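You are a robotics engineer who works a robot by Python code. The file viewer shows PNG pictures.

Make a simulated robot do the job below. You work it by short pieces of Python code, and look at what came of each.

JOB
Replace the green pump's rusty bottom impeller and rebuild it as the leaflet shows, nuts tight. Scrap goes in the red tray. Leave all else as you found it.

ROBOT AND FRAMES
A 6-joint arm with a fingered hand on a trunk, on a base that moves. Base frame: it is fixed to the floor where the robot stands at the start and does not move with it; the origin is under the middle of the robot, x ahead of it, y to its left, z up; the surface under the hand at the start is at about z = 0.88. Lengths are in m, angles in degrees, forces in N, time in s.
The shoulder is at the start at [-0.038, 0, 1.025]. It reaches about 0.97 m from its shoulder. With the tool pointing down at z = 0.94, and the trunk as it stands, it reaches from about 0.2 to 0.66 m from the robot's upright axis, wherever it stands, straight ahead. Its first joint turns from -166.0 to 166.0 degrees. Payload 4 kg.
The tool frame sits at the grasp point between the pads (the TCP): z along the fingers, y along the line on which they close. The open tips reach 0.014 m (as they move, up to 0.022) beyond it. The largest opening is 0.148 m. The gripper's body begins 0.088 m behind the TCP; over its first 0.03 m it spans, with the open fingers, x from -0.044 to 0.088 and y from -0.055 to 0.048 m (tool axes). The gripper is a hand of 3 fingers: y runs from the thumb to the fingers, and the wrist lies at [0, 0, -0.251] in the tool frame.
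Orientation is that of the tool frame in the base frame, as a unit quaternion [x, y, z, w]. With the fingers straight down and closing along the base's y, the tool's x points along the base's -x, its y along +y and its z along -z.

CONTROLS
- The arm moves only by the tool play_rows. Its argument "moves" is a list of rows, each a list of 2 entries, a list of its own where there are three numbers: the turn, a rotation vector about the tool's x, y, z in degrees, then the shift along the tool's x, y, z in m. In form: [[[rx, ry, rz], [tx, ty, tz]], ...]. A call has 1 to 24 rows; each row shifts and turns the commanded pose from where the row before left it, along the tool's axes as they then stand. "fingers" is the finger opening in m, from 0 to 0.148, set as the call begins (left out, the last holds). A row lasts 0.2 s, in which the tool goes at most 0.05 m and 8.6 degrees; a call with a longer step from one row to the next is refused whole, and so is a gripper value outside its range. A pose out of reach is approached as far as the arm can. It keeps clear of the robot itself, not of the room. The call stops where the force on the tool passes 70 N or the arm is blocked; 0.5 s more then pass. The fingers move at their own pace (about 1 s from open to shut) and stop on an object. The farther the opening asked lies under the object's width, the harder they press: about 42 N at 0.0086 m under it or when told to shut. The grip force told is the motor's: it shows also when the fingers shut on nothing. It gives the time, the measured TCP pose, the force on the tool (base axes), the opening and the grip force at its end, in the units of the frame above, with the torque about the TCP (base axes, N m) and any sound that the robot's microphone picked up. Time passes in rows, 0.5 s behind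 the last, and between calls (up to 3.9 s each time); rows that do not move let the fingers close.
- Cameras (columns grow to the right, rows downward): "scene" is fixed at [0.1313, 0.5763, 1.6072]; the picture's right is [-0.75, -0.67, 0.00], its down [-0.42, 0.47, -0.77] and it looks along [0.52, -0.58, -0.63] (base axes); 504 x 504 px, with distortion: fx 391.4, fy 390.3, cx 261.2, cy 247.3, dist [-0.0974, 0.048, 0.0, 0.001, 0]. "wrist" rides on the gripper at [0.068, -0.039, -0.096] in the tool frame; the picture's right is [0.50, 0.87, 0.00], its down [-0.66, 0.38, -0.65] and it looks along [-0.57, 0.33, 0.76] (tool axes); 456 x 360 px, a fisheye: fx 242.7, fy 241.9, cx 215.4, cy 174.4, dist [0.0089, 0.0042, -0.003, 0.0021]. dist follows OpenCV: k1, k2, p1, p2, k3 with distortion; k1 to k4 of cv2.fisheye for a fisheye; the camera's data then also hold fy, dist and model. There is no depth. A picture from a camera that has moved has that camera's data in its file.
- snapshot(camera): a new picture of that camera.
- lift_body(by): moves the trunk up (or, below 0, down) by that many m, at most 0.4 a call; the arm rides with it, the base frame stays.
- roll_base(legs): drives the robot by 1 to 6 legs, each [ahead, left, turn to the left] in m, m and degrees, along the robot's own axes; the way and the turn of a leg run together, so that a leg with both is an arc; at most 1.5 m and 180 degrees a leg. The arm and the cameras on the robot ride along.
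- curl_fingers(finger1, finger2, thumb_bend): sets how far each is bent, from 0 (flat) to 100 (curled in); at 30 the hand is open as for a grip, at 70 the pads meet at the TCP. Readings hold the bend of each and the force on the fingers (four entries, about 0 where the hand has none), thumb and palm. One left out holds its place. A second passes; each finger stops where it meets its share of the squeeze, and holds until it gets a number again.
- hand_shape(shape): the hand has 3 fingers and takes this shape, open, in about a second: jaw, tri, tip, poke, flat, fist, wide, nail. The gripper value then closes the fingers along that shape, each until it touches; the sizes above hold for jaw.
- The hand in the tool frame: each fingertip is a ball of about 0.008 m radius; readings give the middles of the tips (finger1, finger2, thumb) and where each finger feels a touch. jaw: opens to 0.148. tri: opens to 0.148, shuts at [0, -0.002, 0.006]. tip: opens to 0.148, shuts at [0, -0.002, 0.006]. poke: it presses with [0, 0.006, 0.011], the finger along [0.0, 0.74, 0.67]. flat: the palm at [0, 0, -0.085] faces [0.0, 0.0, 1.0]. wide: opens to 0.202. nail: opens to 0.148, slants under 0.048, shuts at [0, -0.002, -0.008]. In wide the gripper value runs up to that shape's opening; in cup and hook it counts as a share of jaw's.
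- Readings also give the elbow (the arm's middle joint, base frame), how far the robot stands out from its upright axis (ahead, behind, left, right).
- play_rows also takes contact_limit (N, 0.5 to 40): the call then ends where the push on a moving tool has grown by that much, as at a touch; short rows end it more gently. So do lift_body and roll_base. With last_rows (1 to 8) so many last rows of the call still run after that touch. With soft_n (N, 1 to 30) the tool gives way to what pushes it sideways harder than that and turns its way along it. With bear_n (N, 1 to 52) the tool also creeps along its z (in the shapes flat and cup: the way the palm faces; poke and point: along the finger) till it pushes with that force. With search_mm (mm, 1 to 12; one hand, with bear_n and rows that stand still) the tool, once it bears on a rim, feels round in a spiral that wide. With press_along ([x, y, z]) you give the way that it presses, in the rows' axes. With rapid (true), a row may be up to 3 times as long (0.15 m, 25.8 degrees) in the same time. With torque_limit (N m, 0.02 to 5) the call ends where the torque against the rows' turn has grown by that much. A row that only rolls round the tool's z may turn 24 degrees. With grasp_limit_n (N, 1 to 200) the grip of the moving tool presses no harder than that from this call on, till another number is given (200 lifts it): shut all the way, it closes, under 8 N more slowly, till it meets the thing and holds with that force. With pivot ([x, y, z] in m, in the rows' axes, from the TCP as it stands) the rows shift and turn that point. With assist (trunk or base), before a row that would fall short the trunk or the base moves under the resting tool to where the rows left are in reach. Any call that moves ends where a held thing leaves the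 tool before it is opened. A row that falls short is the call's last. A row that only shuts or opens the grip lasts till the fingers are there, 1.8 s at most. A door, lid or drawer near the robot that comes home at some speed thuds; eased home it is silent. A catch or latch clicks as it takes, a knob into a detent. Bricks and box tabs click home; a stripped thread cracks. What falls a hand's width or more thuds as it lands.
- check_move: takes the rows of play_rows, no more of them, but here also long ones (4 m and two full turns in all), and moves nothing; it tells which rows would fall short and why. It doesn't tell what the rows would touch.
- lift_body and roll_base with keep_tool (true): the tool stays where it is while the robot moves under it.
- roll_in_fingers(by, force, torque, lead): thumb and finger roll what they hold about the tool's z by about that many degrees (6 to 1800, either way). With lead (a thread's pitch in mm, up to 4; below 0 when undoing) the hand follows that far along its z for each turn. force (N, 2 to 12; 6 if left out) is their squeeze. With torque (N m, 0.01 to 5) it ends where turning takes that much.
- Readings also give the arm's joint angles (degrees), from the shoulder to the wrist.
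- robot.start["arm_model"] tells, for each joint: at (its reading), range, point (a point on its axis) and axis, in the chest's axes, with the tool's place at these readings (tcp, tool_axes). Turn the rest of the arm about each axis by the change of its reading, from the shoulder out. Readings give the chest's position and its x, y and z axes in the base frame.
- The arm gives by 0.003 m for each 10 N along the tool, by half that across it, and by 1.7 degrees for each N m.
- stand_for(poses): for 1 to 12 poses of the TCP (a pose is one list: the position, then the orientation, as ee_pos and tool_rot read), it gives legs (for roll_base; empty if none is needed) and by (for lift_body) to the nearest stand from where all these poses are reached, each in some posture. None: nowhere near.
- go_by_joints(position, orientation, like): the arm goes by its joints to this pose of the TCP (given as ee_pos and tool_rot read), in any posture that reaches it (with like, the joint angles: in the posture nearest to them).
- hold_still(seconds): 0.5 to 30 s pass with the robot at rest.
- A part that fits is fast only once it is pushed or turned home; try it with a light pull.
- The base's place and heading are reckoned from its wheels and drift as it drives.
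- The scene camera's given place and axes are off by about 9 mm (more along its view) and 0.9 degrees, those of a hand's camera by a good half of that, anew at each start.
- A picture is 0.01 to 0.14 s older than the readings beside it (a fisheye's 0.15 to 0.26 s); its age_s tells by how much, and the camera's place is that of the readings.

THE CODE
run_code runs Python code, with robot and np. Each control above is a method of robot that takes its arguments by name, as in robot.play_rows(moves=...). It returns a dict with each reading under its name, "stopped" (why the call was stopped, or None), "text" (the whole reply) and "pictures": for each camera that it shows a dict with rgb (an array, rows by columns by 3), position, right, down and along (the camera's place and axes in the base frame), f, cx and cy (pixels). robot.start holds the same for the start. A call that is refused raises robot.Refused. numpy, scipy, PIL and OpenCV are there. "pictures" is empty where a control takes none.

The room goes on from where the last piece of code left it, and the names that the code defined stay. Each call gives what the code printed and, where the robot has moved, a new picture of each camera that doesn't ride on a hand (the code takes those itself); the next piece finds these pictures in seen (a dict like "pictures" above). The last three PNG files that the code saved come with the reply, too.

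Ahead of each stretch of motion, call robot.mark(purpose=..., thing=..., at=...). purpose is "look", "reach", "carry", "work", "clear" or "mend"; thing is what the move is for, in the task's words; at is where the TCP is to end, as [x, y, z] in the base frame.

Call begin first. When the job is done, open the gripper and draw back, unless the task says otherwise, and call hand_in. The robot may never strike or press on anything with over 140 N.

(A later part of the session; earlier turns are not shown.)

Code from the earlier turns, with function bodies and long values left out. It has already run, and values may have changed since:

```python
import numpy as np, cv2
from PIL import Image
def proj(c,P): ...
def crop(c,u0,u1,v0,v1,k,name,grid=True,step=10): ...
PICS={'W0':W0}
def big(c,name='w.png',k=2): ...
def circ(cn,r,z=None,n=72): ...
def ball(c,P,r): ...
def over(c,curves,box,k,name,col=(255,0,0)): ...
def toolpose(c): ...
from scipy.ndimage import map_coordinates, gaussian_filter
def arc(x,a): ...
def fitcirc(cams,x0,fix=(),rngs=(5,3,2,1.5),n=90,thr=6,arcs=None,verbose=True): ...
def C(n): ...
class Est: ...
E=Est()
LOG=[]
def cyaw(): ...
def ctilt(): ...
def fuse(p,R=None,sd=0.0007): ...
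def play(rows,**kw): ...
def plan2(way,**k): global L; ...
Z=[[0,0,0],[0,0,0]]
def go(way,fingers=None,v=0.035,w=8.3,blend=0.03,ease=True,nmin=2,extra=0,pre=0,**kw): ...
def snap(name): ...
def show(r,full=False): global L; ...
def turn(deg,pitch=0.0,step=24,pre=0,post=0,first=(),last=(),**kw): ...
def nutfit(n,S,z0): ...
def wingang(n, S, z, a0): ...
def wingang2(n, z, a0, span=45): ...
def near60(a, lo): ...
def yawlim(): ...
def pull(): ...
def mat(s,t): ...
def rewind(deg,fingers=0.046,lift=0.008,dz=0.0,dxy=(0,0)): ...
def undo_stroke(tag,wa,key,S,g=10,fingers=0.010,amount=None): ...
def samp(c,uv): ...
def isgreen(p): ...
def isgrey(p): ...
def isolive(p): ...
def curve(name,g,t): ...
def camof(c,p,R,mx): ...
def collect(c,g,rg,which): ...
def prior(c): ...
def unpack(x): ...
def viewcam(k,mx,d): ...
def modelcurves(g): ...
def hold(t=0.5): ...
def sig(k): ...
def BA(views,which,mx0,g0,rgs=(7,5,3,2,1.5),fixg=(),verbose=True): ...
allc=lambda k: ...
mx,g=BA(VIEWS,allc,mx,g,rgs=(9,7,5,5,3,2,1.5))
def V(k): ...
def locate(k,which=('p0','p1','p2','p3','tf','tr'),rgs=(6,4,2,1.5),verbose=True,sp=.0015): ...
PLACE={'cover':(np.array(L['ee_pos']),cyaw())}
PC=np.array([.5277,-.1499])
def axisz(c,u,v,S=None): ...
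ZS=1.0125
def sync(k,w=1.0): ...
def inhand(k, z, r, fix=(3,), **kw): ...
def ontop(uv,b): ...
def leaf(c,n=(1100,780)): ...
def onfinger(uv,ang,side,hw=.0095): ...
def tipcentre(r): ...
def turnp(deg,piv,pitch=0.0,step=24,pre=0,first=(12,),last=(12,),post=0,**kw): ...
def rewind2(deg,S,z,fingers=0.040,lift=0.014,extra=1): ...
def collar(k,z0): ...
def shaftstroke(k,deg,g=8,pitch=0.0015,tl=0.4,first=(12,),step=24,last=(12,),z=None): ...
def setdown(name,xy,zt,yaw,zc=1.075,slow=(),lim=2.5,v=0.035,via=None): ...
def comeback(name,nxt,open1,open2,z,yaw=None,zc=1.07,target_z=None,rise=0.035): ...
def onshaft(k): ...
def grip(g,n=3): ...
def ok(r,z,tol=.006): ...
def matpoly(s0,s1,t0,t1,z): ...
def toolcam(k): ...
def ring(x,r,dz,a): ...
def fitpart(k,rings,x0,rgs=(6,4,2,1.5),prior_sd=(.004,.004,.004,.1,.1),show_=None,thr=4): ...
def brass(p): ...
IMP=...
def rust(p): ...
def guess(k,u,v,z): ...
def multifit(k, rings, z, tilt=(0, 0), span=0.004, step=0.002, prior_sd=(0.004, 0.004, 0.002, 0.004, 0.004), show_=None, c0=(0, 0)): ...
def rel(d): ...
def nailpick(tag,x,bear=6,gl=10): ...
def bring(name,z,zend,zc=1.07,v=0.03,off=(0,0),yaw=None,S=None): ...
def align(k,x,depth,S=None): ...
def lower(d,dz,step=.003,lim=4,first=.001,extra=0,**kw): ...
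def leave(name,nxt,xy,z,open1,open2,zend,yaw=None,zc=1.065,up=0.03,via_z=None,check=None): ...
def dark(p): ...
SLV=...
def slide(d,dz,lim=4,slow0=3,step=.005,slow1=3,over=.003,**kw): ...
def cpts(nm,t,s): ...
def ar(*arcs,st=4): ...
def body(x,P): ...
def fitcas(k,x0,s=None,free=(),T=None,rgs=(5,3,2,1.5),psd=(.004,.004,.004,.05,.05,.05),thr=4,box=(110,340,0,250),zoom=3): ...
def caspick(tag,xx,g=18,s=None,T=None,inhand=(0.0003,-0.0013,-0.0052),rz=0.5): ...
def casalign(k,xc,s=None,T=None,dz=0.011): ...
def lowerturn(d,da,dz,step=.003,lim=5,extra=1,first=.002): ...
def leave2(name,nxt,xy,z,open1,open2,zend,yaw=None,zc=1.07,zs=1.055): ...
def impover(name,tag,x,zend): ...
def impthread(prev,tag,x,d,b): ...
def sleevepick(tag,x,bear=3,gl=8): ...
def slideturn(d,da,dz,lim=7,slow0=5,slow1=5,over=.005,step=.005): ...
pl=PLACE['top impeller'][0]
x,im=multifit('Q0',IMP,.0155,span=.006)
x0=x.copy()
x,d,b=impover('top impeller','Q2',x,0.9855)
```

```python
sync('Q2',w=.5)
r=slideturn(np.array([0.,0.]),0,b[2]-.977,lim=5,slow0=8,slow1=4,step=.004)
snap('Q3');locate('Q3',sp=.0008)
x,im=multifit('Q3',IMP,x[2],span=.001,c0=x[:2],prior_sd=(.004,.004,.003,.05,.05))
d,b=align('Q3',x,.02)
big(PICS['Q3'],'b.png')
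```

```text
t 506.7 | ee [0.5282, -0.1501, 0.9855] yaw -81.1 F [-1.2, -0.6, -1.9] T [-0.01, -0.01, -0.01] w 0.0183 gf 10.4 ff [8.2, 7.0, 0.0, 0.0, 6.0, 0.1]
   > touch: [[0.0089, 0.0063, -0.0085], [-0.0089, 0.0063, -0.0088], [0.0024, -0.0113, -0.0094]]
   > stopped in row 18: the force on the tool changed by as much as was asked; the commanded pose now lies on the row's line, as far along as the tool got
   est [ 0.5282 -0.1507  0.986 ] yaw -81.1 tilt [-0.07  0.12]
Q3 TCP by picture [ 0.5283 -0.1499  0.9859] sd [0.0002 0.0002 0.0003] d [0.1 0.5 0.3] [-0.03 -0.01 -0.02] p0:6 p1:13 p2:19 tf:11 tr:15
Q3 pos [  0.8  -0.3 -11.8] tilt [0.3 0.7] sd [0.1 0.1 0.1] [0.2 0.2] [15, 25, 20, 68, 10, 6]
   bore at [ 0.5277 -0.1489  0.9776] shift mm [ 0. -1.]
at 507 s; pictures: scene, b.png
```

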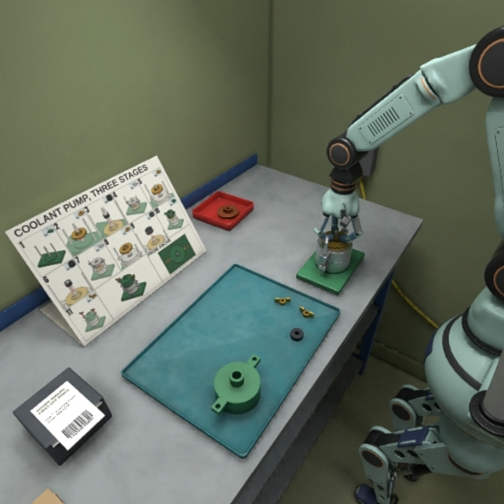

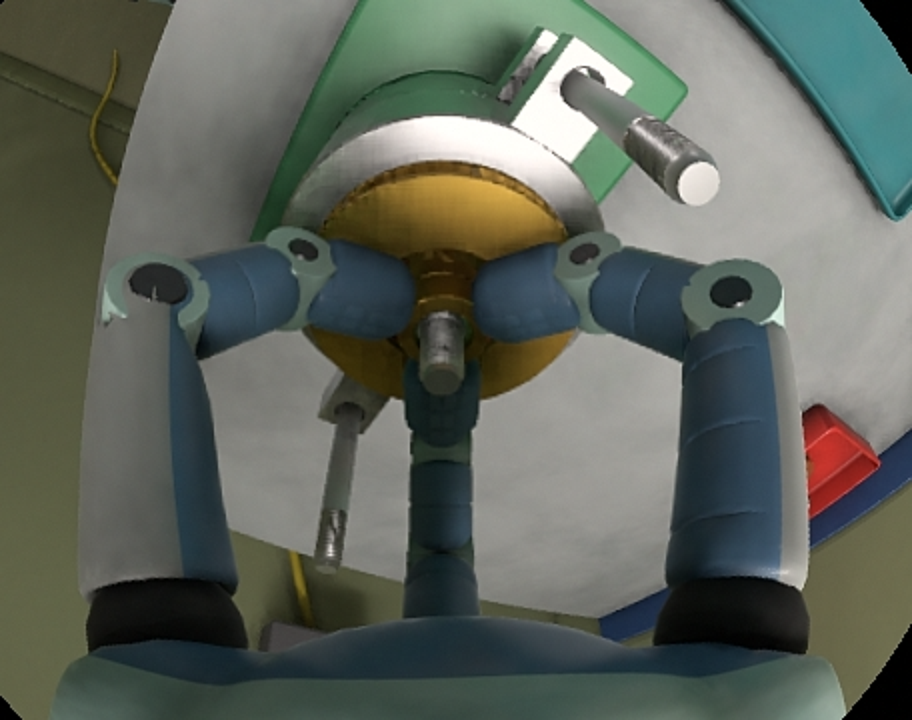

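```python
sync('Q3')
robot.mark(purpose='clear',thing='top impeller',at=[*PC,1.066])
r=go([([*PC,1.066],None)],fingers=0.036,pre=2,v=0.03,extra=1);snap('top impeller_in')
pl=PLACE['shaft nut'][0]
robot.mark(purpose='reach',thing='shaft nut',at=[*pl[:2],0.8986])
show(robot.hand_shape(shape='jaw'))
xy=pl[:2];u=xy-PC;D=np.linalg.norm(u);u=u/D
r=go([([*(PC+u*.15),1.062],-45),([*xy,0.975],-10),([*xy,0.927],-3)],fingers=0.046,v=.04,blend=[.04,.03],extra=2)
snap('V0');print(r['fingertips'],yawlim())
for k in ['top impeller_in','E0','E1']:
    locate(k,sp=.0008)
    print(k,fitcirc([V(k)],[*PC,.9865,.035],fix=(3,),rngs=(3,2,1.5),verbose=False,arcs=[[(20,250)]]))
k='top impeller_in'
im=over(V(k),[circ([*PC,.9965],.0107,n=30),circ([*PC,.9865],.035,n=60)],(160,290,40,170),5,None)
Image.fromarray(im).save('a.png')
ims=[crop(PICS[k],160,290,80,210,4,None) for k in ['V0','shaft nut_down','D10','D90']]
Image.fromarray(np.vstack([np.hstack(ims[:2]),np.hstack(ims[2:])])).save('b.png')
```

```text
t 509.1 | ee [0.5287, -0.1504, 1.0647] yaw -81.1 F [0.2, -0.2, 0.0] T [0.01, 0.0, 0.02] w 0.0357 gf 0.1 ff [0.0, 0.0, 0.0, 0.0, 0.0, 0.0]
   est [ 0.5281 -0.1501  1.0655] yaw -81.1 tilt [ 0. -0.]
t 510.0 | ee [0.5287, -0.1503, 1.0642] yaw -81.1 F [-0.4, 0.2, 0.2] T [-0.03, -0.03, 0.0] w 0.1444 gf 0.2 ff [0.0, 0.0, 0.1, 0.2, 0.1, 0.1]
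t 512.8 | ee [0.4541, 0.1041, 0.9255] yaw -3.1 F [0.3, -0.6, 0.0] T [0.02, 0.0, 0.02] w 0.0454 gf 0.0 ff [0.0, 0.0, 0.1, 0.0, 0.0, 0.0]
   > mean force: [-0.04, -0.06, -0.41]
   est [0.4538 0.1033 0.9263] yaw -3.0 tilt [-0.   -0.03]
[[0.0275, 0.0165, 0.0058], [-0.0273, 0.0155, 0.0058], [-0.0001, -0.0306, 0.0055]] (np.float64(-216.29322367663835), np.float64(127.70677632336167))
top impeller_in TCP by picture [ 0.5282 -0.1508  1.0635] sd [0.0003 0.0003 0.0003] d [-0.6 -0.3 -1.8] [-0.11 -0.09  0.02] p0:14 p1:12 p2:21 p3:8 tf:7 tr:20
top impeller_in [ 0.5266 -0.1478  0.9896  0.035 ]
E0 TCP by picture [ 0.5246 -0.1507  1.0327] sd [0.0002 0.0002 0.0003] d [-1.   0.5 -0.5] [0.08 0.03 0.01] p0:9 p1:14 p2:16 p3:8 tr:21
E0 [ 0.5273 -0.1495  0.9881  0.035 ]
E1 TCP by picture [ 0.5284 -0.1486  1.0095] sd [0.0002 0.0002 0.0003] d [-0.5  0.4  0.7] [-0.06  0.01 -0.08] p0:8 p1:13 p2:19 tf:13 tr:18
E1 [ 0.5268 -0.1491  0.9897  0.035 ]
at 513 s; pictures: scene, a.png, b.png
```

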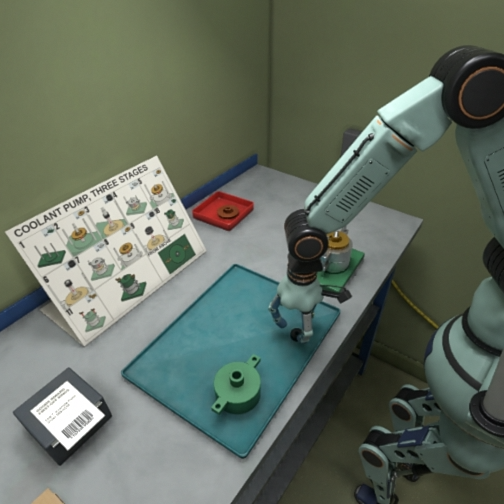

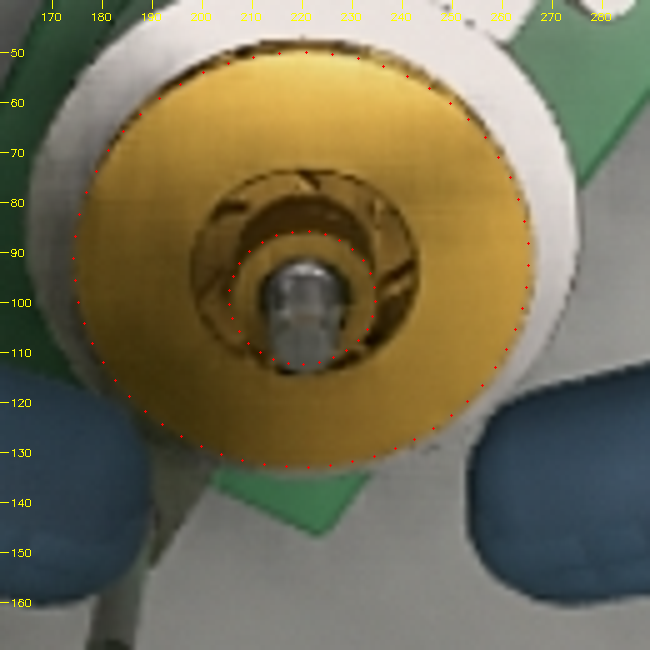

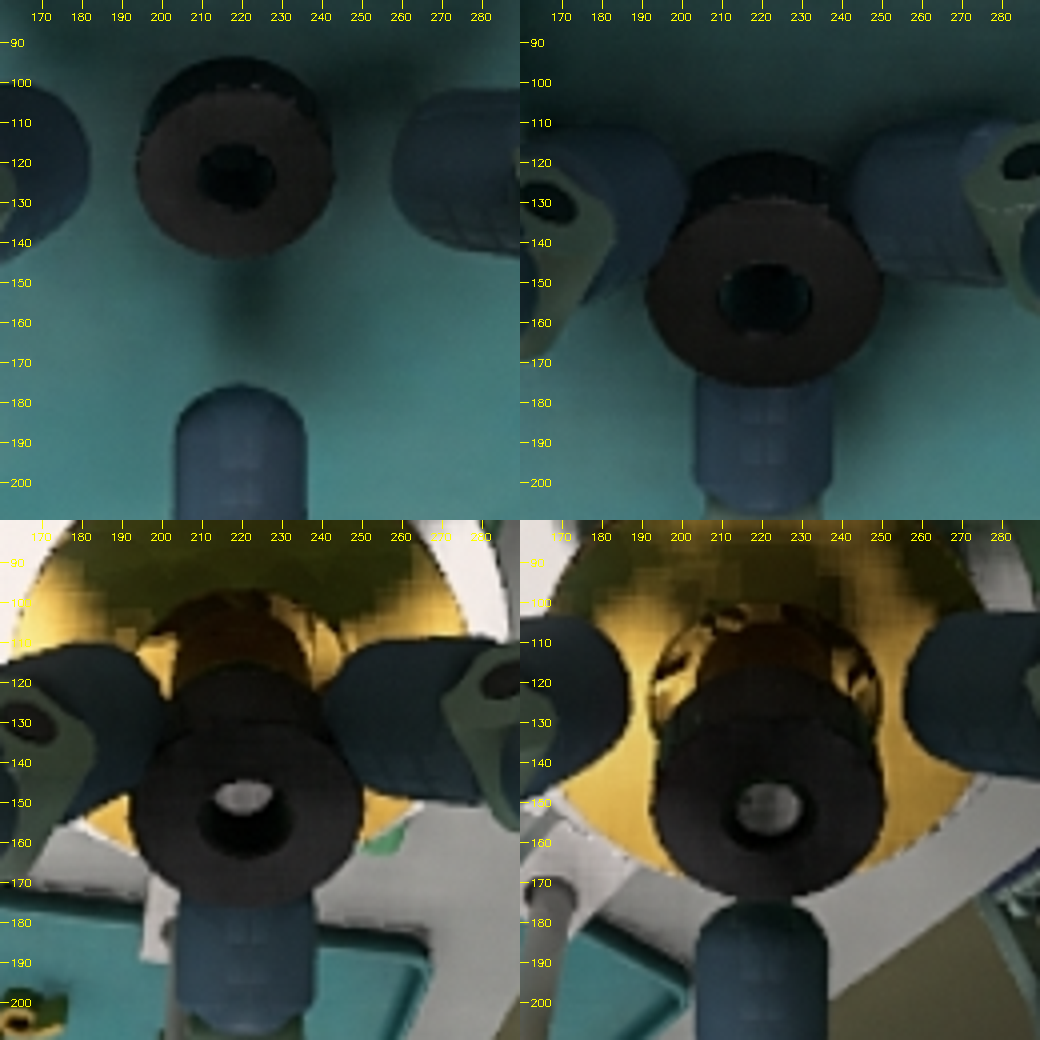

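```python
NUT=[(.015,0,[(0,360)],None),(.0059,0,[(0,360)],None),(.015,.013,[(-70,10)],None)]
x,im0=multifit('V0',NUT,.029,span=.004)
xd,im1=multifit('shaft nut_down',NUT,.001,span=.003)
c=toolcam('V0');print(fitcirc([c],[x[0],x[1],x[2]+.013,.015],fix=(0,1,3),arcs=[[(-70,10)]],rngs=(3,2,1.5),thr=3),fitcirc([c],[x[0],x[1],x[2],.0059],fix=(2,),rngs=(3,2,1.5),thr=3))
Image.fromarray(np.hstack([im0,im1])).save('a.png')
for k in ['D0','D1','D2','D3','D4','D5','D6','D70','D71','D8','D90','D10']:
    p,R=toolpose(PICS[k]);print(k,p,round(float(np.degrees(np.arctan2(-R.as_matrix()[1,0],-R.as_matrix()[0,0]))),1))
```

```text
V0 pos [-0.8 -0.8 31.6] tilt [ 0. -0.] sd [0.2 0.1 0.3] [0.2 0.2] [83, 86, 20]
shaft nut_down pos [-1.5  1.   1.6] tilt [ 0.1 -0. ] sd [0.1 0.1 0.2] [0.2 0.2] [87, 73, 19]
circle [-0.0008 -0.0008  0.0444  0.015 ] n 20 med res 0.02
circle [-0.0007 -0.0007  0.0316  0.0061] n 85 med res 0.23
[-0.0008 -0.0008  0.0444  0.015 ] [-0.0007 -0.0007  0.0316  0.0061]
D0 [ 0.5303 -0.1494  1.0506] -81.2
D1 [ 0.5261 -0.151   1.0073] -81.2
D2 [ 0.5257 -0.1509  1.0069] -81.1
D3 [ 0.5258 -0.1508  1.0077] -81.2
D4 [ 0.5262 -0.1514  1.0068] -61.5
D5 [ 0.531  -0.1496  1.0075] 78.5
D6 [ 0.5265 -0.1513  1.0085] 108.2
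D70 [ 0.5293 -0.15    1.0128] 108.0
D71 [ 0.5286 -0.1521  1.0121] 108.0
D8 [ 0.5294 -0.1496  1.0143] 77.9
D90 [ 0.5275 -0.1513  1.013 ] 107.8
D10 [ 0.527  -0.1515  1.0182] 77.9
at 513 s; pictures: a.png
```

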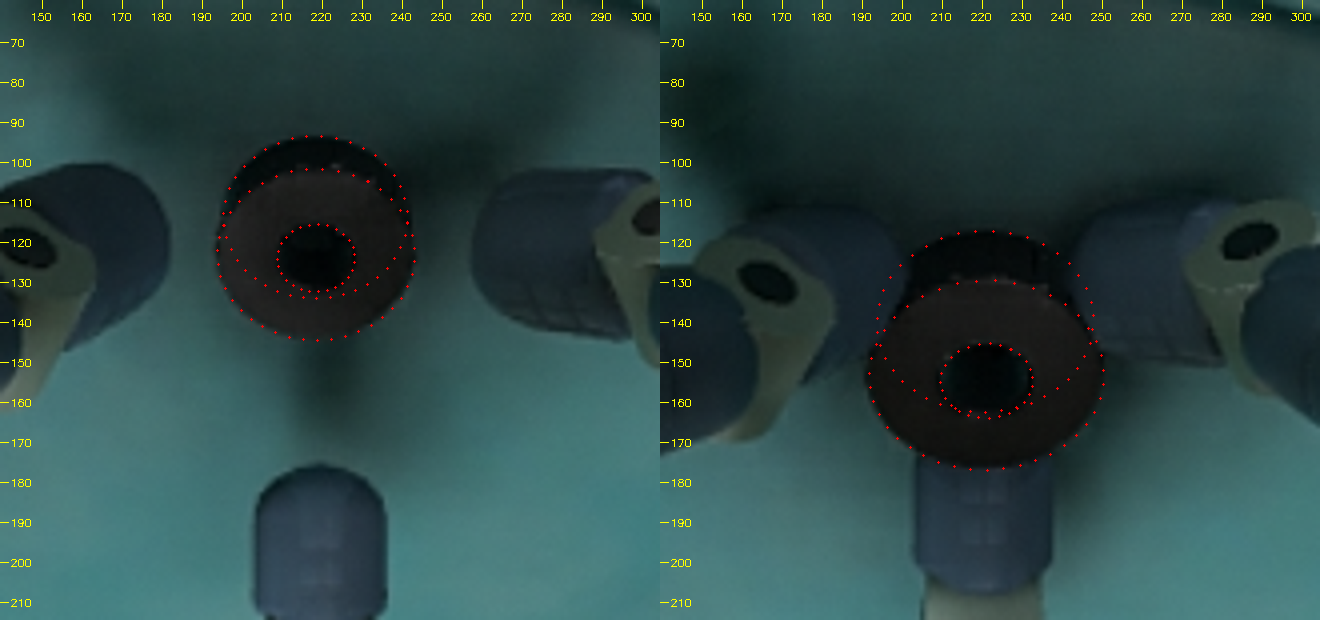

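```python
NUT=[(.015,0,[(0,360)],None),(.006,0,[(0,360)],None),(.015,.0128,[(-60,0)],None)]
p=rel([x[0]*.7,x[1]*.7,x[2]+.0128-.0155-.005]);q=rel([x[0]*.7,x[1]*.7,x[2]+.0128-.0155+.005])
go([(p,None)],v=0.014)
r=go([(q,None)],v=0.003,ease=False,contact_limit=2)
snap('V1');x,im0=multifit('V1',NUT,.002,span=.003)
rows=[[[0,0,0],[float(x[0]),float(x[1]),0]]]+[Z]*7 if .0012<np.hypot(x[0],x[1])<.004 else [Z]*7
r=play(rows,fingers=0.0,grasp_limit_n=8,bear_n=2);print(r['fingertips'],tipcentre(r))
r=play([[[0,0,0],[0,0,-0.003]]]*2+[Z]*2)
snap('V2');x,im1=multifit('V2',NUT,.0015,span=.002,prior_sd=(.004,.004,.003,.05,.05))
Image.fromarray(np.hstack([im0,im1])).save('a.png')
```

```text
t 513.8 | ee [0.4542, 0.1027, 0.9018] yaw -3.3 F [0.3, 0.4, -0.6] T [0.01, -0.02, -0.01] w 0.0455 gf 0.0 ff [0.0, 0.0, 0.0, 0.0, 0.0, 0.0]
   est [0.4543 0.1027 0.9022] yaw -3.1 tilt [-0.   -0.03]
t 514.8 | ee [0.4539, 0.1032, 0.8986] yaw -3.3 F [0.0, -0.3, -0.4] T [0.03, 0.01, 0.02] w 0.0461 gf 0.2 ff [0.6, 0.0, 0.1, 0.1, 0.0, 0.0]
   > touch: [[0.0274, 0.0139, 0.0152], -, -]
   > stopped in row 3: the force on the tool changed by as much as was asked; the commanded pose now lies on the row's line, as far along as the tool got
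   est [0.4542 0.1028 0.8986] yaw -3.2 tilt [ 0.03 -0.07]
V1 pos [-0.8 -0.1  4.8] tilt [0.  0.1] sd [0.2 0.1 0.3] [0.2 0.2] [78, 67, 15]
t 517.8 | ee [0.4535, 0.1026, 0.8999] yaw -3.3 F [-0.7, -0.9, 1.6] T [-0.03, 0.0, 0.04] w 0.0251 gf 7.6 ff [8.2, 7.4, 0.0, 0.1, 7.9, 0.0]
   > mean force: [0.16, 0.29, 2.18]
   > touch: [[0.0142, 0.0073, 0.0065], [-0.0117, 0.0089, 0.0056], [0.0001, -0.0157, 0.0063]]
   est [0.454  0.1027 0.8994] yaw -3.2 tilt [ 0.02 -0.08]
[[0.0178, 0.0099, 0.0069], [-0.0172, 0.0103, 0.0055], [0.0, -0.0199, 0.0063]] (array([0.0002, 0.0002]), np.float64(0.020105333061389875))
t 518.7 | ee [0.4546, 0.1017, 0.9048] yaw -3.3 F [0.0, 0.4, -0.9] T [0.03, -0.01, -0.02] w 0.0251 gf 8.0 ff [7.5, 7.3, 0.0, 0.1, 7.4, 0.1]
   > mean force: [-0.08, 0.41, -0.65]
   > touch: [[0.0132, 0.0064, 0.0054], [-0.0115, 0.0074, 0.0062], [-0.0007, -0.0139, 0.006]]
   est [0.4541 0.1025 0.9051] yaw -3.2 tilt [ 0.02 -0.12]
V2 pos [-1.4  1.3  3.9] tilt [1.4 2.4] sd [0.2 0.1 0.3] [0.6 0.5] [61, 49, 15]
at 519 s; pictures: scene, a.png
```

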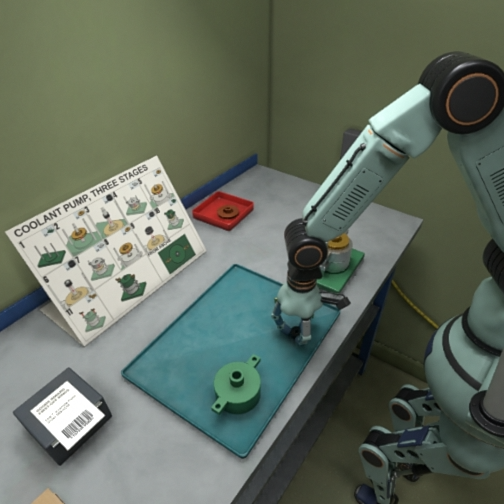

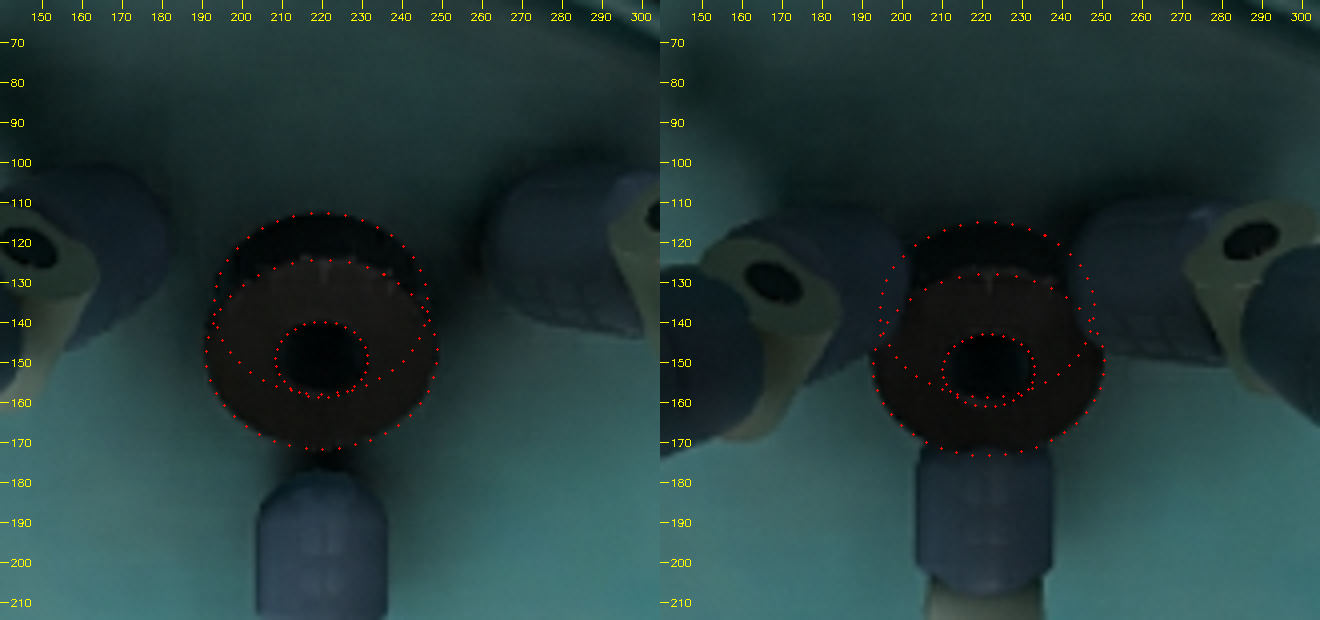

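```python
ims=[]
for k in ['D8','D10','shaft nut_over','shaft nut_down','V2']:
    x_,im=multifit(k,NUT,.002,span=.002,prior_sd=(.004,.004,.003,.05,.05),show_=(180,265,100,190));ims.append(im)
    x_,im=multifit(k,NUT,.002,span=.002)
Image.fromarray(np.hstack(ims)).save('a.png')
```

```text
D8 pos [-0.2  1.9  1.9] tilt [2.4 1.3] sd [0.2 0.1 0.3] [0.6 0.5] [79, 70, 11]
D8 pos [-0.4  2.   2.4] tilt [0.2 0.1] sd [0.2 0.1 0.3] [0.2 0.2] [76, 60, 12]
D10 pos [-0.9  0.6  0.7] tilt [0.7 1.4] sd [0.2 0.1 0.3] [0.6 0.5] [79, 90, 11]
D10 pos [-1.2  0.8  1.2] tilt [0.  0.1] sd [0.2 0.1 0.3] [0.2 0.2] [79, 90, 11]
shaft nut_over pos [-1.3  0.8  1.1] tilt [0.7 1.2] sd [0.2 0.1 0.3] [0.5 0.5] [85, 75, 15]
shaft nut_over pos [-1.4  0.8  1.3] tilt [0.  0.1] sd [0.1 0.1 0.2] [0.2 0.2] [87, 76, 15]
shaft nut_down pos [-1.3  0.8  1.1] tilt [1.2 0.6] sd [0.2 0.1 0.3] [0.5 0.5] [86, 75, 15]
shaft nut_down pos [-1.4  0.9  1.4] tilt [0.1 0.1] sd [0.1 0.1 0.3] [0.2 0.2] [88, 74, 15]
V2 pos [-1.3  1.4  4. ] tilt [2.1 1.1] sd [0.2 0.1 0.3] [0.6 0.6] [62, 57, 15]
V2 pos [-1.3  1.4  4.1] tilt [0.2 0.1] sd [0.2 0.1 0.3] [0.2 0.2] [65, 55, 15]
at 519 s; pictures: a.png
```

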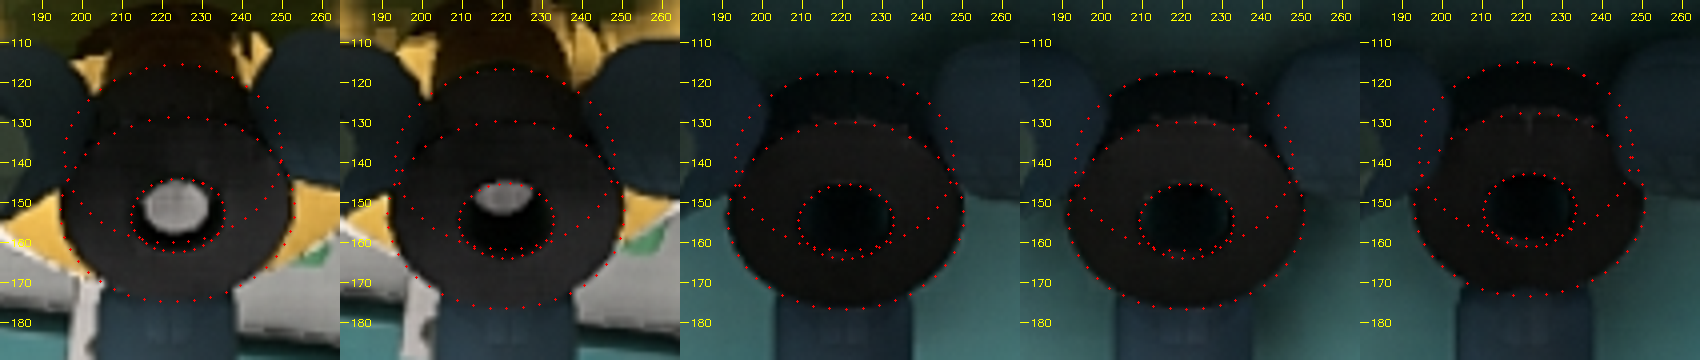

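```python
for k in ['E2','E3','top impeller_over','H1b','H2','H3']:
    try: x_,im=multifit(k,IMP,.005,span=.002,prior_sd=(.004,.004,.003,.05,.05))
    except Exception as e: print(k,e)
for k in ['G2','G3','upper sleeve_over','K3','lower sleeve_over']:
    try: x_,im=multifit(k,SLV,.003,span=.002,prior_sd=(.004,.004,.003,.05,.05))
    except Exception as e: print(k,e)
```

```text
E2 pos [ 0.2 -0.2  4.3] tilt [-1.1  0.9] sd [0.1 0.1 0.2] [0.3 0.3] [20, 17, 20, 65, 10, 10]
E3 pos [1.  0.1 4.5] tilt [ 1.7 -1.3] sd [0.1 0.1 0.2] [0.3 0.2] [20, 17, 20, 59, 10, 12]
top impeller_over pos [1.2 1.7 5.7] tilt [-0.3 -2.5] sd [0.1 0.1 0.3] [0.3 0.5] [16, 11, 19, 67, 10, 10]
H1b pos [ 0.1 -1.1  4.8] tilt [-1.3  0.1] sd [0.1 0.1 0.2] [0.2 0.2] [22, 25, 20, 54, 10, 12]
H2 pos [0.4 0.3 4.9] tilt [-0.5 -0.3] sd [0.1 0.1 0.2] [0.3 0.3] [21, 18, 20, 51, 10, 12]
H3 pos [0.6 0.7 6.8] tilt [-2.4 -1.6] sd [0.1 0.1 0.2] [0.3 0.4] [20, 13, 19, 70, 10, 10]
G2 pos [1.3 0.1 0.7] tilt [-1.3 -1. ] sd [0.3 0.2 0.5] [1.  0.8] [17, 17, 22, 7]
G3 pos [1.  0.6 1.4] tilt [ 0.4 -2.6] sd [0.2 0.2 0.4] [0.6 0.4] [33, 24, 16, 22]
upper sleeve_over pos [1.5 0.3 0.8] tilt [-0.1 -2.4] sd [0.3 0.2 0.4] [1.2 0.8] [32, 20, 12, 13]
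K3 pos [2.1 0.5 1. ] tilt [-1.7 -2.5] sd [0.2 0.2 0.4] [0.6 0.5] [40, 23, 22, 22]
lower sleeve_over pos [1.4 0.8 1.1] tilt [-1.3  0.1] sd [0.2 0.2 0.4] [0.8 0.6] [35, 23, 10, 21]
at 519 s; pictures: none, as the robot has not moved
```

```python
NUT=[(.0147,0,[(0,360)],None),(.0059,0,[(0,360)],None),(.0147,.0125,[(-60,0)],None)]
x,_=multifit('V2',NUT,.002,span=.002);xs=x.copy()
r=bring('shaft nut',1.036,1.015,zc=1.068,v=0.028,off=(0,0),yaw=78)
snap('V3');locate('V3',sp=.0008)
x,im=multifit('V3',NUT,.002,span=.002,prior_sd=(.004,.004,.003,.05,.05))
d,b=align('V3',x,.0125)
im2=over(V('V3'),[circ([*PC,ZS],.0038,n=24),circ([*PC,.9865],.035,n=60)]+modelcurves(g)[2:],(110,340,0,206),3,None)
Image.fromarray(np.hstack([im[:618],im2])).save('a.png');print(LOG[-1],yawlim())
```

```text
V2 pos [-0.   0.6  2.1] tilt [0.2 0.1] sd [0.2 0.1 0.3] [0.2 0.2] [65, 55, 15]
t 522.6 | ee [0.5263, -0.1493, 1.0374] yaw 77.8 F [-0.3, 0.2, -1.0] T [0.01, 0.01, 0.01] w 0.0251 gf 8.5 ff [7.4, 7.4, 0.1, 0.1, 7.2, 0.0]
   > mean force: [0.11, 0.08, -0.96]
   > touch: [[0.0127, 0.0078, 0.0059], [-0.0122, 0.0076, 0.0052], [-0.0009, -0.0145, 0.0059]]
   est [ 0.5271 -0.1497  1.0367] yaw 78.0 tilt [-0.01  0.14]
V3 TCP by picture [ 0.5278 -0.1503  1.0374] sd [0.0003 0.0008 0.0003] d [0.7 0.1 0.6] [-0.01 -0.06  0.  ] p0:16 p2:15 tf:12
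V3 pos [0.  0.1 1.7] tilt [-1.7  1.2] sd [0.2 0.1 0.3] [0.6 0.5] [70, 88, 12]
   bore at [ 0.5272 -0.1505  1.0233] shift mm [0.5 0.6]
(522.6, array([-0.0014,  0.0006,  0.0014])) (np.float64(-260.97852287634214), np.float64(83.02147712365787))
at 523 s; pictures: scene, a.png
```

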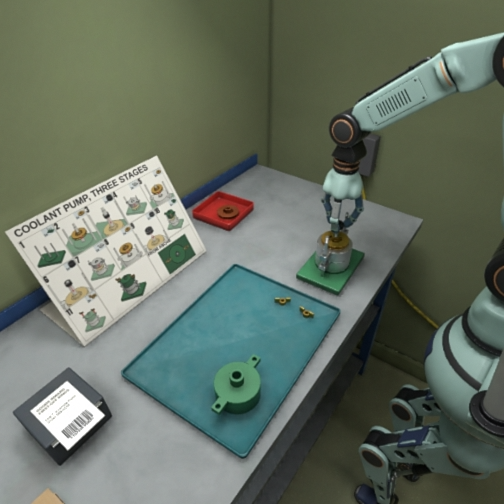

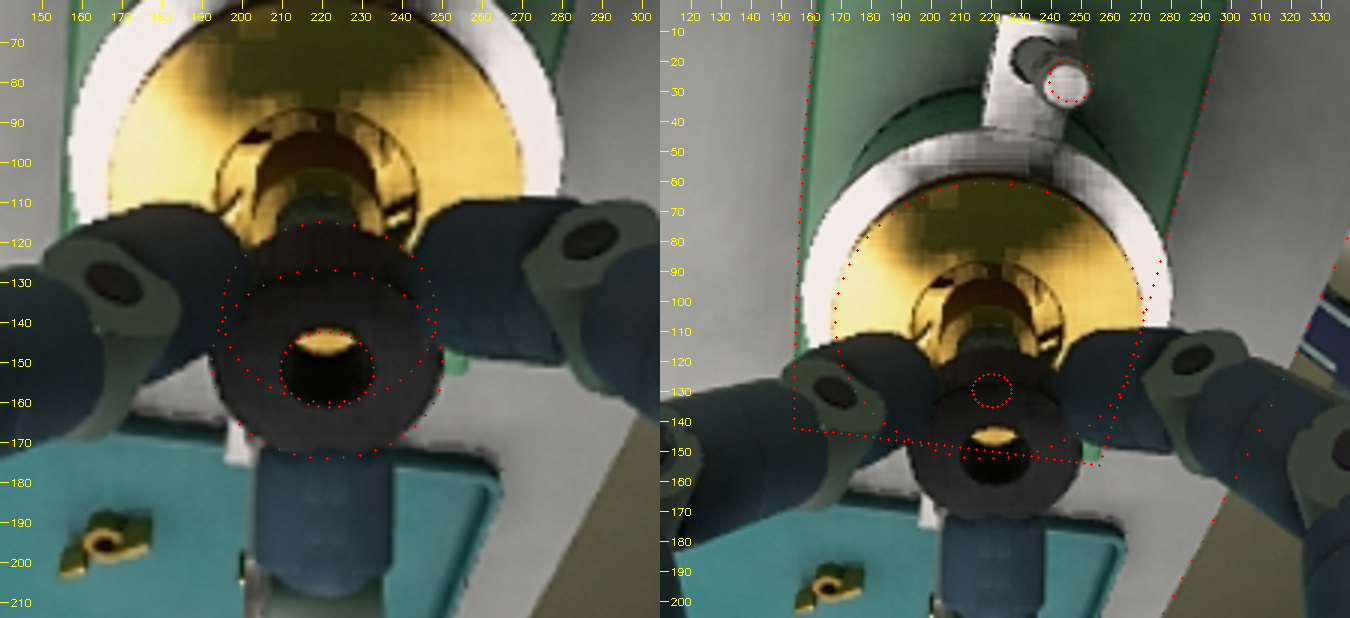

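```python
r=lower(np.array([.0002,0.]),0.027,step=.0028,lim=3)
snap('V4');locate('V4',sp=.0008)
x,im=multifit('V4',NUT,.002,span=.002,prior_sd=(.004,.004,.003,.05,.05))
d,b=align('V4',x,0)
locate('D8',sp=.0008);x_,im1=multifit('D8',NUT,.001,span=.002,prior_sd=(.004,.004,.003,.05,.05));align('D8',x_,0)
Image.fromarray(np.hstack([im,im1])).save('a.png')
```

```text
t 525.2 | ee [0.5279, -0.1498, 1.0172] yaw 77.8 F [0.7, 0.8, 0.6] T [0.0, 0.01, -0.03] w 0.0255 gf 7.1 ff [6.1, 6.0, 0.1, 0.0, 6.0, 0.1]
   > touch: [[0.0134, 0.0071, 0.0053], [-0.0117, 0.0081, 0.0066], [-0.0001, -0.0136, 0.0062]]
   > stopped in row 10: the force on the tool changed by as much as was asked; the commanded pose now lies on the row's line, as far along as the tool got
   est [ 0.5276 -0.15    1.0172] yaw 77.9 tilt [-0.02  0.28]
V4 TCP by picture [ 0.5282 -0.15    1.017 ] sd [0.0003 0.0008 0.0003] d [-0.1 -0.1  0.4] [-0.02 -0.04 -0.01] p0:14 p2:14 tf:12
V4 pos [-0.6  0.5  1.6] tilt [1.  2.2] sd [0.2 0.1 0.3] [0.6 0.5] [65, 79, 11]
   bore at [ 0.5278 -0.1494  1.0154] shift mm [-0.1 -0.5]
D8 TCP by picture [ 0.5288 -0.1493  1.0142] sd [0.0003 0.0008 0.0003] d [ 0.  -0.   0.7] [-0.01 -0.01  0.02] p0:13 p2:13 tf:12
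D8 pos [ 1.   1.1 -0.1] tilt [2.4 1.5] sd [0.2 0.1 0.3] [0.5 0.5] [79, 68, 11]
   bore at [ 0.5275 -0.1501  1.0143] shift mm [0.2 0.2]
at 525 s; pictures: scene, a.png
```

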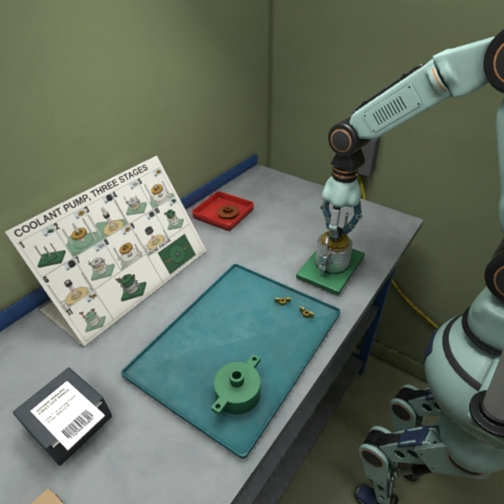

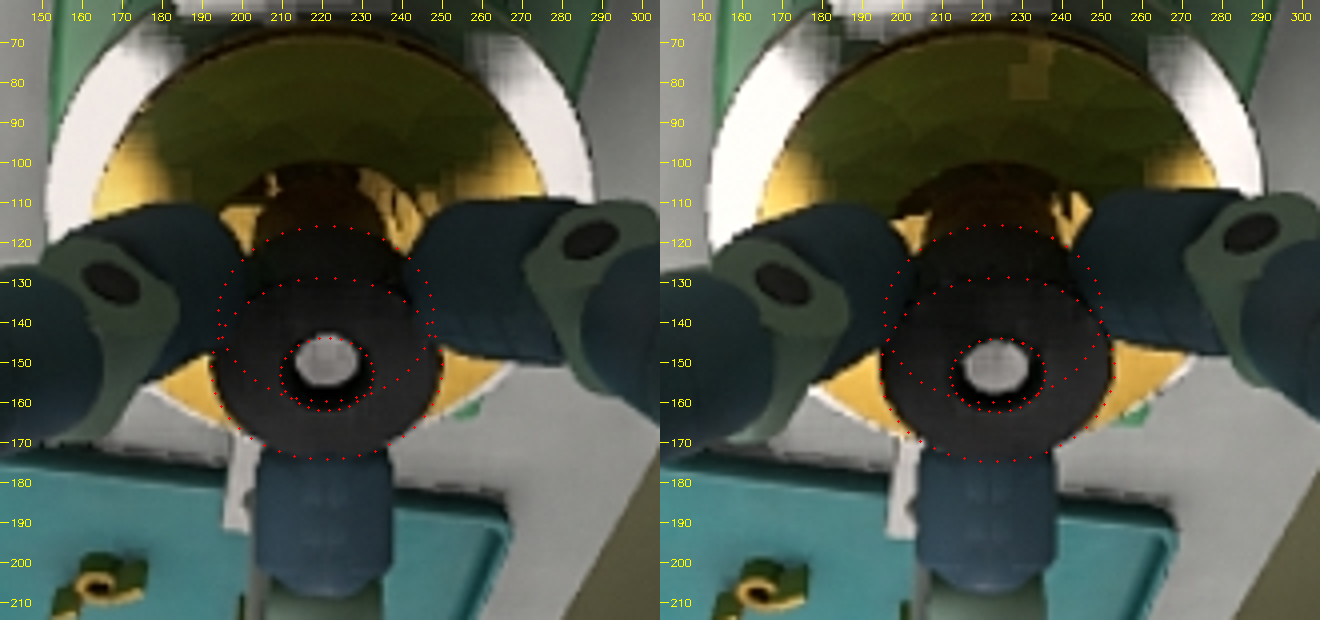

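```python
sync('V4',w=.6)
robot.mark(purpose='work',thing='shaft nut',at=[*PC,1.0155])
r=turn(-333,pitch=0.002,first=(8,16),last=(12,),post=1,torque_limit=0.3)
snap('V5');locate('V5',sp=.0008)
x,im=multifit('V5',NUT,.002,span=.003,prior_sd=(.004,.004,.003,.05,.05))
onshaft('V5');d,b=align('V5',x,0)
Image.fromarray(im).save('a.png')
```

```text
t 528.9 | ee [0.5289, -0.1503, 1.0145] yaw -255.2 F [-1.8, 0.5, 3.1] T [0.02, 0.03, 0.0] w 0.026 gf 8.1 ff [7.9, 7.4, 0.0, 0.0, 6.9, 0.1]
   > touch: [[0.0133, 0.0066, 0.0058], [-0.0129, 0.0085, 0.0062], [-0.0003, -0.0133, 0.0045]]
   est [ 0.5283 -0.1501  1.0147] yaw -255.1 tilt [-0.04  0.23]
V5 TCP by picture [ 0.5284 -0.151   1.0139] sd [0.0003 0.0003 0.0004] d [-0.2 -0.2 -1. ] [ 0.1  -0.03  0.35] p0:23 p2:7 p3:10 tf:10
V5 pos [-0.9  0.7  1.3] tilt [0.2 1.9] sd [0.2 0.1 0.3] [0.7 0.5] [73, 65, 9]
   shaft seen off by [ 0.4 -1.1]
   bore at [ 0.527  -0.1492  1.0126] shift mm [ 0.7 -0.7]
at 529 s; pictures: scene, a.png
```

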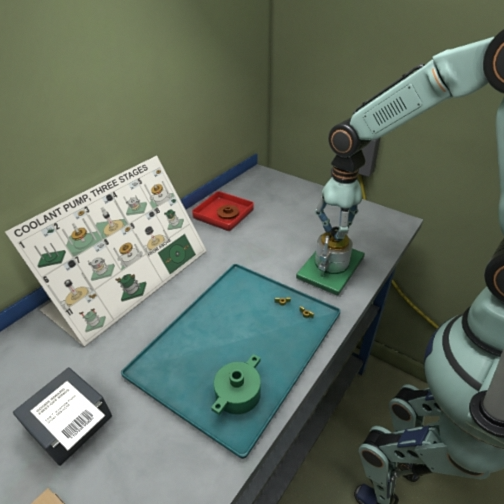

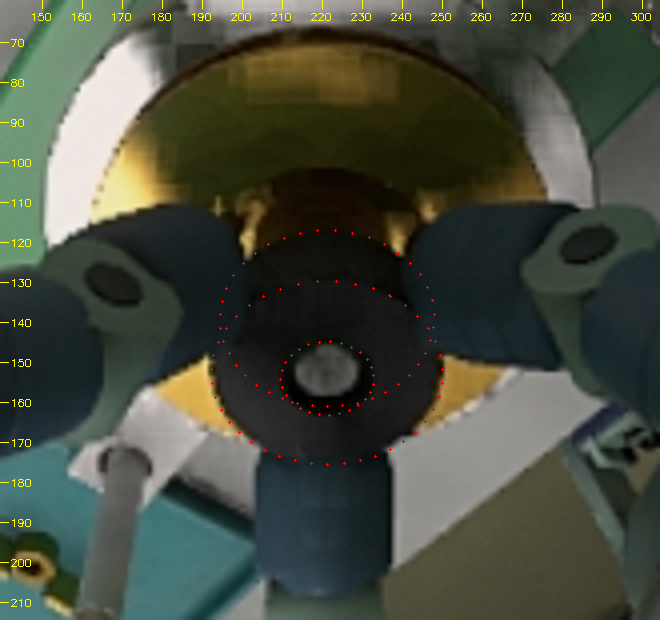

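```python
def nutdepth(k,z0=.001):
    x,im=multifit(k,NUT,z0,span=.003,show_=(180,265,105,190))
    c=toolcam(k);best=None
    for dz in (.003,.001,-.001,-.003,-.005):
        t=fitcirc([c],[x[0],x[1],x[2]+dz,.0038],fix=(0,1,3),rngs=(1.5,1.2,1),verbose=False,thr=4)
        a=np.linspace(0,6.28,40);uv=proj(c,arc(t,a));uv0=proj(c,t[None,:3])
        gi=c['rgb'].astype(float).sum(2);i_=uv0+(uv-uv0)*.75;o_=uv0+(uv-uv0)*1.25
        s=(map_coordinates(gi,[i_[:,1],i_[:,0]],order=1)-map_coordinates(gi,[o_[:,1],o_[:,0]],order=1)).mean()
        if best is None or s>best[0]: best=(s,t)
    t=best[1];print('   ',k,'shaft tip above nut top by mm',round((x[2]-t[2])*1000,2))
    return x,t,over(c,[circ(x,.0147,n=50),circ(t,.0038,n=20)],(180,265,105,190),4,None)
ims=[nutdepth(k)[2] for k in ['V4','V5','D1','D5']]
r=rewind2(333,PC,1.0138)
snap('V6');locate('V6',sp=.0008)
x,t,im=nutdepth('V6');ims.append(im)
Image.fromarray(np.hstack(ims)).save('a.png')
```

```text
V4 pos [-1.1  0.8  2.5] tilt [0.1 0.2] sd [0.2 0.1 0.3] [0.2 0.2] [71, 80, 11]
    V4 shaft tip above nut top by mm -3.05
V5 pos [-1.3  1.   2. ] tilt [0.1 0.2] sd [0.2 0.1 0.3] [0.2 0.2] [74, 65, 9]
    V5 shaft tip above nut top by mm -1.36
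D1 pos [ 1.   2.4 -1. ] tilt [0. 0.] sd [0.2 0.1 0.3] [0.2 0.2] [75, 52, 15]
    D1 shaft tip above nut top by mm -3.26
D5 pos [-0.3  3.9  0.3] tilt [0.2 0.2] sd [0.2 0.1 0.3] [0.2 0.2] [77, 58, 7]
    D5 shaft tip above nut top by mm 2.41
t 533.8 | ee [0.5266, -0.1497, 1.0156] yaw 78.0 F [-0.4, -0.1, 0.1] T [-0.01, 0.01, -0.01] w 0.0415 gf 0.1 ff [0.1, 0.1, 0.0, 0.0, 0.1, 0.0]
   est [ 0.5274 -0.1499  1.0143] yaw 77.9 tilt [-0.03  0.25]
V6 TCP by picture [ 0.5267 -0.1503  1.0161] sd [0.0003 0.0008 0.0003] d [ 0.1 -0.   1. ] [-0.05 -0.05 -0.03] p0:14 p2:14 tf:13
V6 pos [-1.4 -0.8  2.7] tilt [0.  0.2] sd [0.2 0.1 0.3] [0.2 0.2] [76, 60, 13]
    V6 shaft tip above nut top by mm -1.18
at 534 s; pictures: scene, a.png
```

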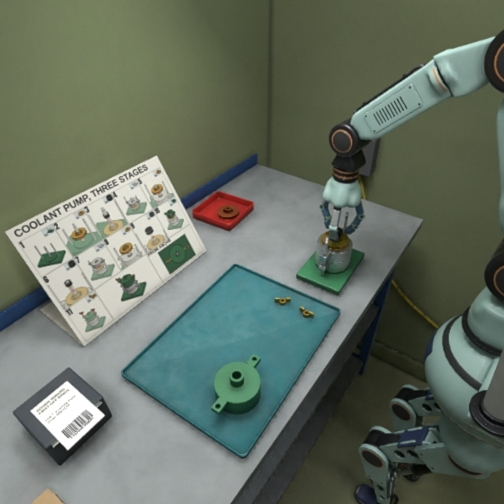

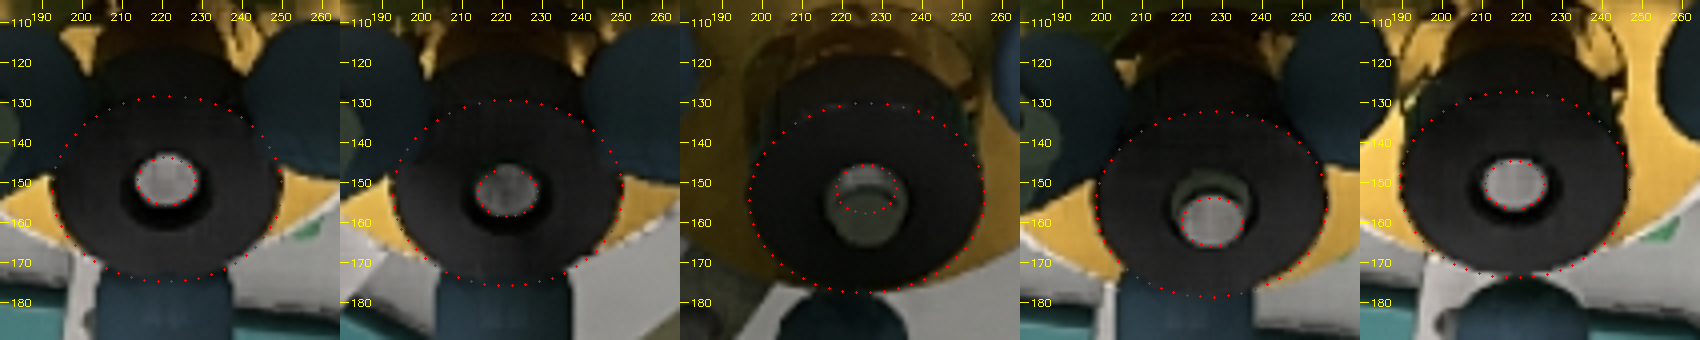

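```python
def tstroke(x,deg=-333,g=8,pitch=.0016,tl=.3,first=(12,),last=(12,),step=24,zin=.0005,gain=.6):
    sg=np.sign(deg);d=np.array([gain*(x[0]+.0003),gain*(x[1]-.0002),(x[2]-.0005-zin)*.8]);d=np.clip(d,-.003,.003)
    a=list(first);rem=abs(deg)-sum(a)-sum(last);n=int(np.ceil(rem/step-1e-6));a+=[rem/n]*n+list(last)
    rows=[[[0,0,0],d.tolist()],Z,Z]+[[[0,0,float(-sg*v)],[0,0,float(-sg*v/360*pitch)]] for v in a]
    r=play(rows,fingers=0.0,grasp_limit_n=g,torque_limit=tl);print('   centre',tipcentre(r));return r
ims=[]
r=tstroke(x);snap('V7');x,t,im=nutdepth('V7');ims.append(im)
if not r['stopped']:
    r=rewind2(78-cyaw(),PC,E.p[2]);snap('V8');locate('V8',sp=.0008);x,t,im=nutdepth('V8');ims.append(im)
    r=tstroke(x);snap('V9');x,t,im=nutdepth('V9');ims.append(im)
Image.fromarray(np.hstack(ims)).save('a.png')
```

```text
t 537.9 | ee [0.5274, -0.1503, 1.0128] yaw -255.0 F [-2.1, -0.7, -0.7] T [-0.02, 0.01, 0.03] w 0.0263 gf 5.5 ff [6.1, 6.5, 0.0, 0.0, 4.8, 0.0]
   > touch: [[0.0115, 0.0093, 0.0057], [-0.0119, 0.008, 0.0069], [0.0003, -0.0143, 0.0054]]
   est [ 0.5279 -0.1496  1.0118] yaw -255.1 tilt [0.02 0.26]
   centre (array([0.0005, 0.001 ]), np.float64(0.02031732825437119))
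V7 pos [-0.8  1.3  0.7] tilt [0.1 0.1] sd [0.2 0.1 0.3] [0.2 0.2] [75, 80, 9]
    V7 shaft tip above nut top by mm -0.34
t 542.7 | ee [0.5287, -0.1501, 1.0115] yaw 78.2 F [-0.2, 0.8, 0.0] T [-0.01, -0.03, 0.01] w 0.0396 gf 0.0 ff [0.0, 0.0, 0.0, 0.0, 0.0, 0.0]
   est [ 0.5278 -0.1499  1.0118] yaw 78.1 tilt [0.03 0.3 ]
V8 TCP by picture [ 0.5283 -0.1508  1.0124] sd [0.0003 0.0008 0.0003] d [-0.2 -0.1  0.8] [-0.16 -0.05 -0.28] p0:14 p2:13 tf:12
V8 pos [-1.2  1.2  0.6] tilt [0.1 0.2] sd [0.2 0.1 0.3] [0.2 0.2] [72, 80, 12]
    V8 shaft tip above nut top by mm -0.11
t 547.6 | ee [0.5276, -0.1498, 1.01] yaw -255.1 F [1.0, -1.5, -0.2] T [-0.06, -0.04, 0.0] w 0.0262 gf 7.9 ff [7.2, 5.8, 0.0, 0.1, 7.9, 0.0]
   > touch: [[0.0133, 0.007, 0.006], [-0.0119, 0.007, 0.0055], [0.0004, -0.0151, 0.005]]
   est [ 0.5275 -0.1495  1.0105] yaw -255.0 tilt [-0.01  0.22]
   centre (array([ 0.0005, -0.0005]), np.float64(0.019966657576856197))
V9 pos [-0.6  0.3 -0.3] tilt [0.2 0.1] sd [0.2 0.1 0.3] [0.2 0.2] [75, 60, 13]
    V9 shaft tip above nut top by mm 1.43
at 548 s; pictures: scene, a.png
```

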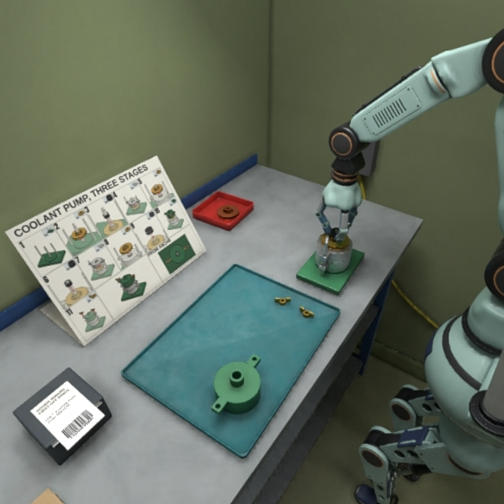

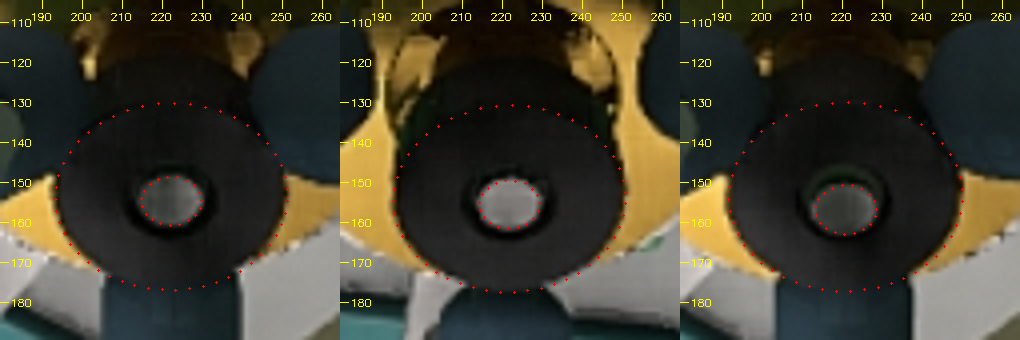

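```python
ims=[]
r=rewind2(78-cyaw(),PC,E.p[2]);snap('V10');locate('V10',sp=.0008);x,t,im=nutdepth('V10',z0=0);ims.append(im)
r=tstroke(x,g=10,tl=.2);snap('V11');x,t,im=nutdepth('V11',z0=0);ims.append(im)
Image.fromarray(np.hstack(ims)).save('a.png')
```

```text
t 552.5 | ee [0.5278, -0.1471, 1.01] yaw 78.4 F [1.0, -0.3, -0.6] T [0.0, -0.01, 0.03] w 0.0406 gf 0.0 ff [0.1, 0.1, 0.0, 0.1, 0.0, 0.0]
   est [ 0.5277 -0.1495  1.0103] yaw 78.1 tilt [-0.01  0.21]
V10 TCP by picture [ 0.5282 -0.149   1.0109] sd [0.0003 0.0008 0.0003] d [ 0.3 -0.   0.8] [-0.16 -0.1  -0.26] p0:14 p2:13 tf:13
V10 pos [0.8 0.  0.1] tilt [0.  0.3] sd [0.2 0.1 0.3] [0.2 0.2] [70, 54, 13]
    V10 shaft tip above nut top by mm 1.4
t 557.4 | ee [0.5273, -0.15, 1.0096] yaw -255.0 F [0.0, 0.4, -0.1] T [0.0, 0.0, 0.02] w 0.0263 gf 7.2 ff [7.0, 6.9, 0.0, 0.0, 7.0, 0.1]
   > touch: [[0.0119, 0.0068, 0.006], [-0.0124, 0.007, 0.005], [0.0005, -0.0149, 0.0056]]
   est [ 0.5276 -0.1502  1.0095] yaw -254.9 tilt [0.   0.15]
   centre (array([-0.0004, -0.0006]), np.float64(0.020310324310197282))
V11 pos [-1.3  0.2  1.9] tilt [0.1 0.2] sd [0.2 0.1 0.3] [0.2 0.2] [71, 61, 9]
    V11 shaft tip above nut top by mm 2.57
at 557 s; pictures: scene, a.png
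```

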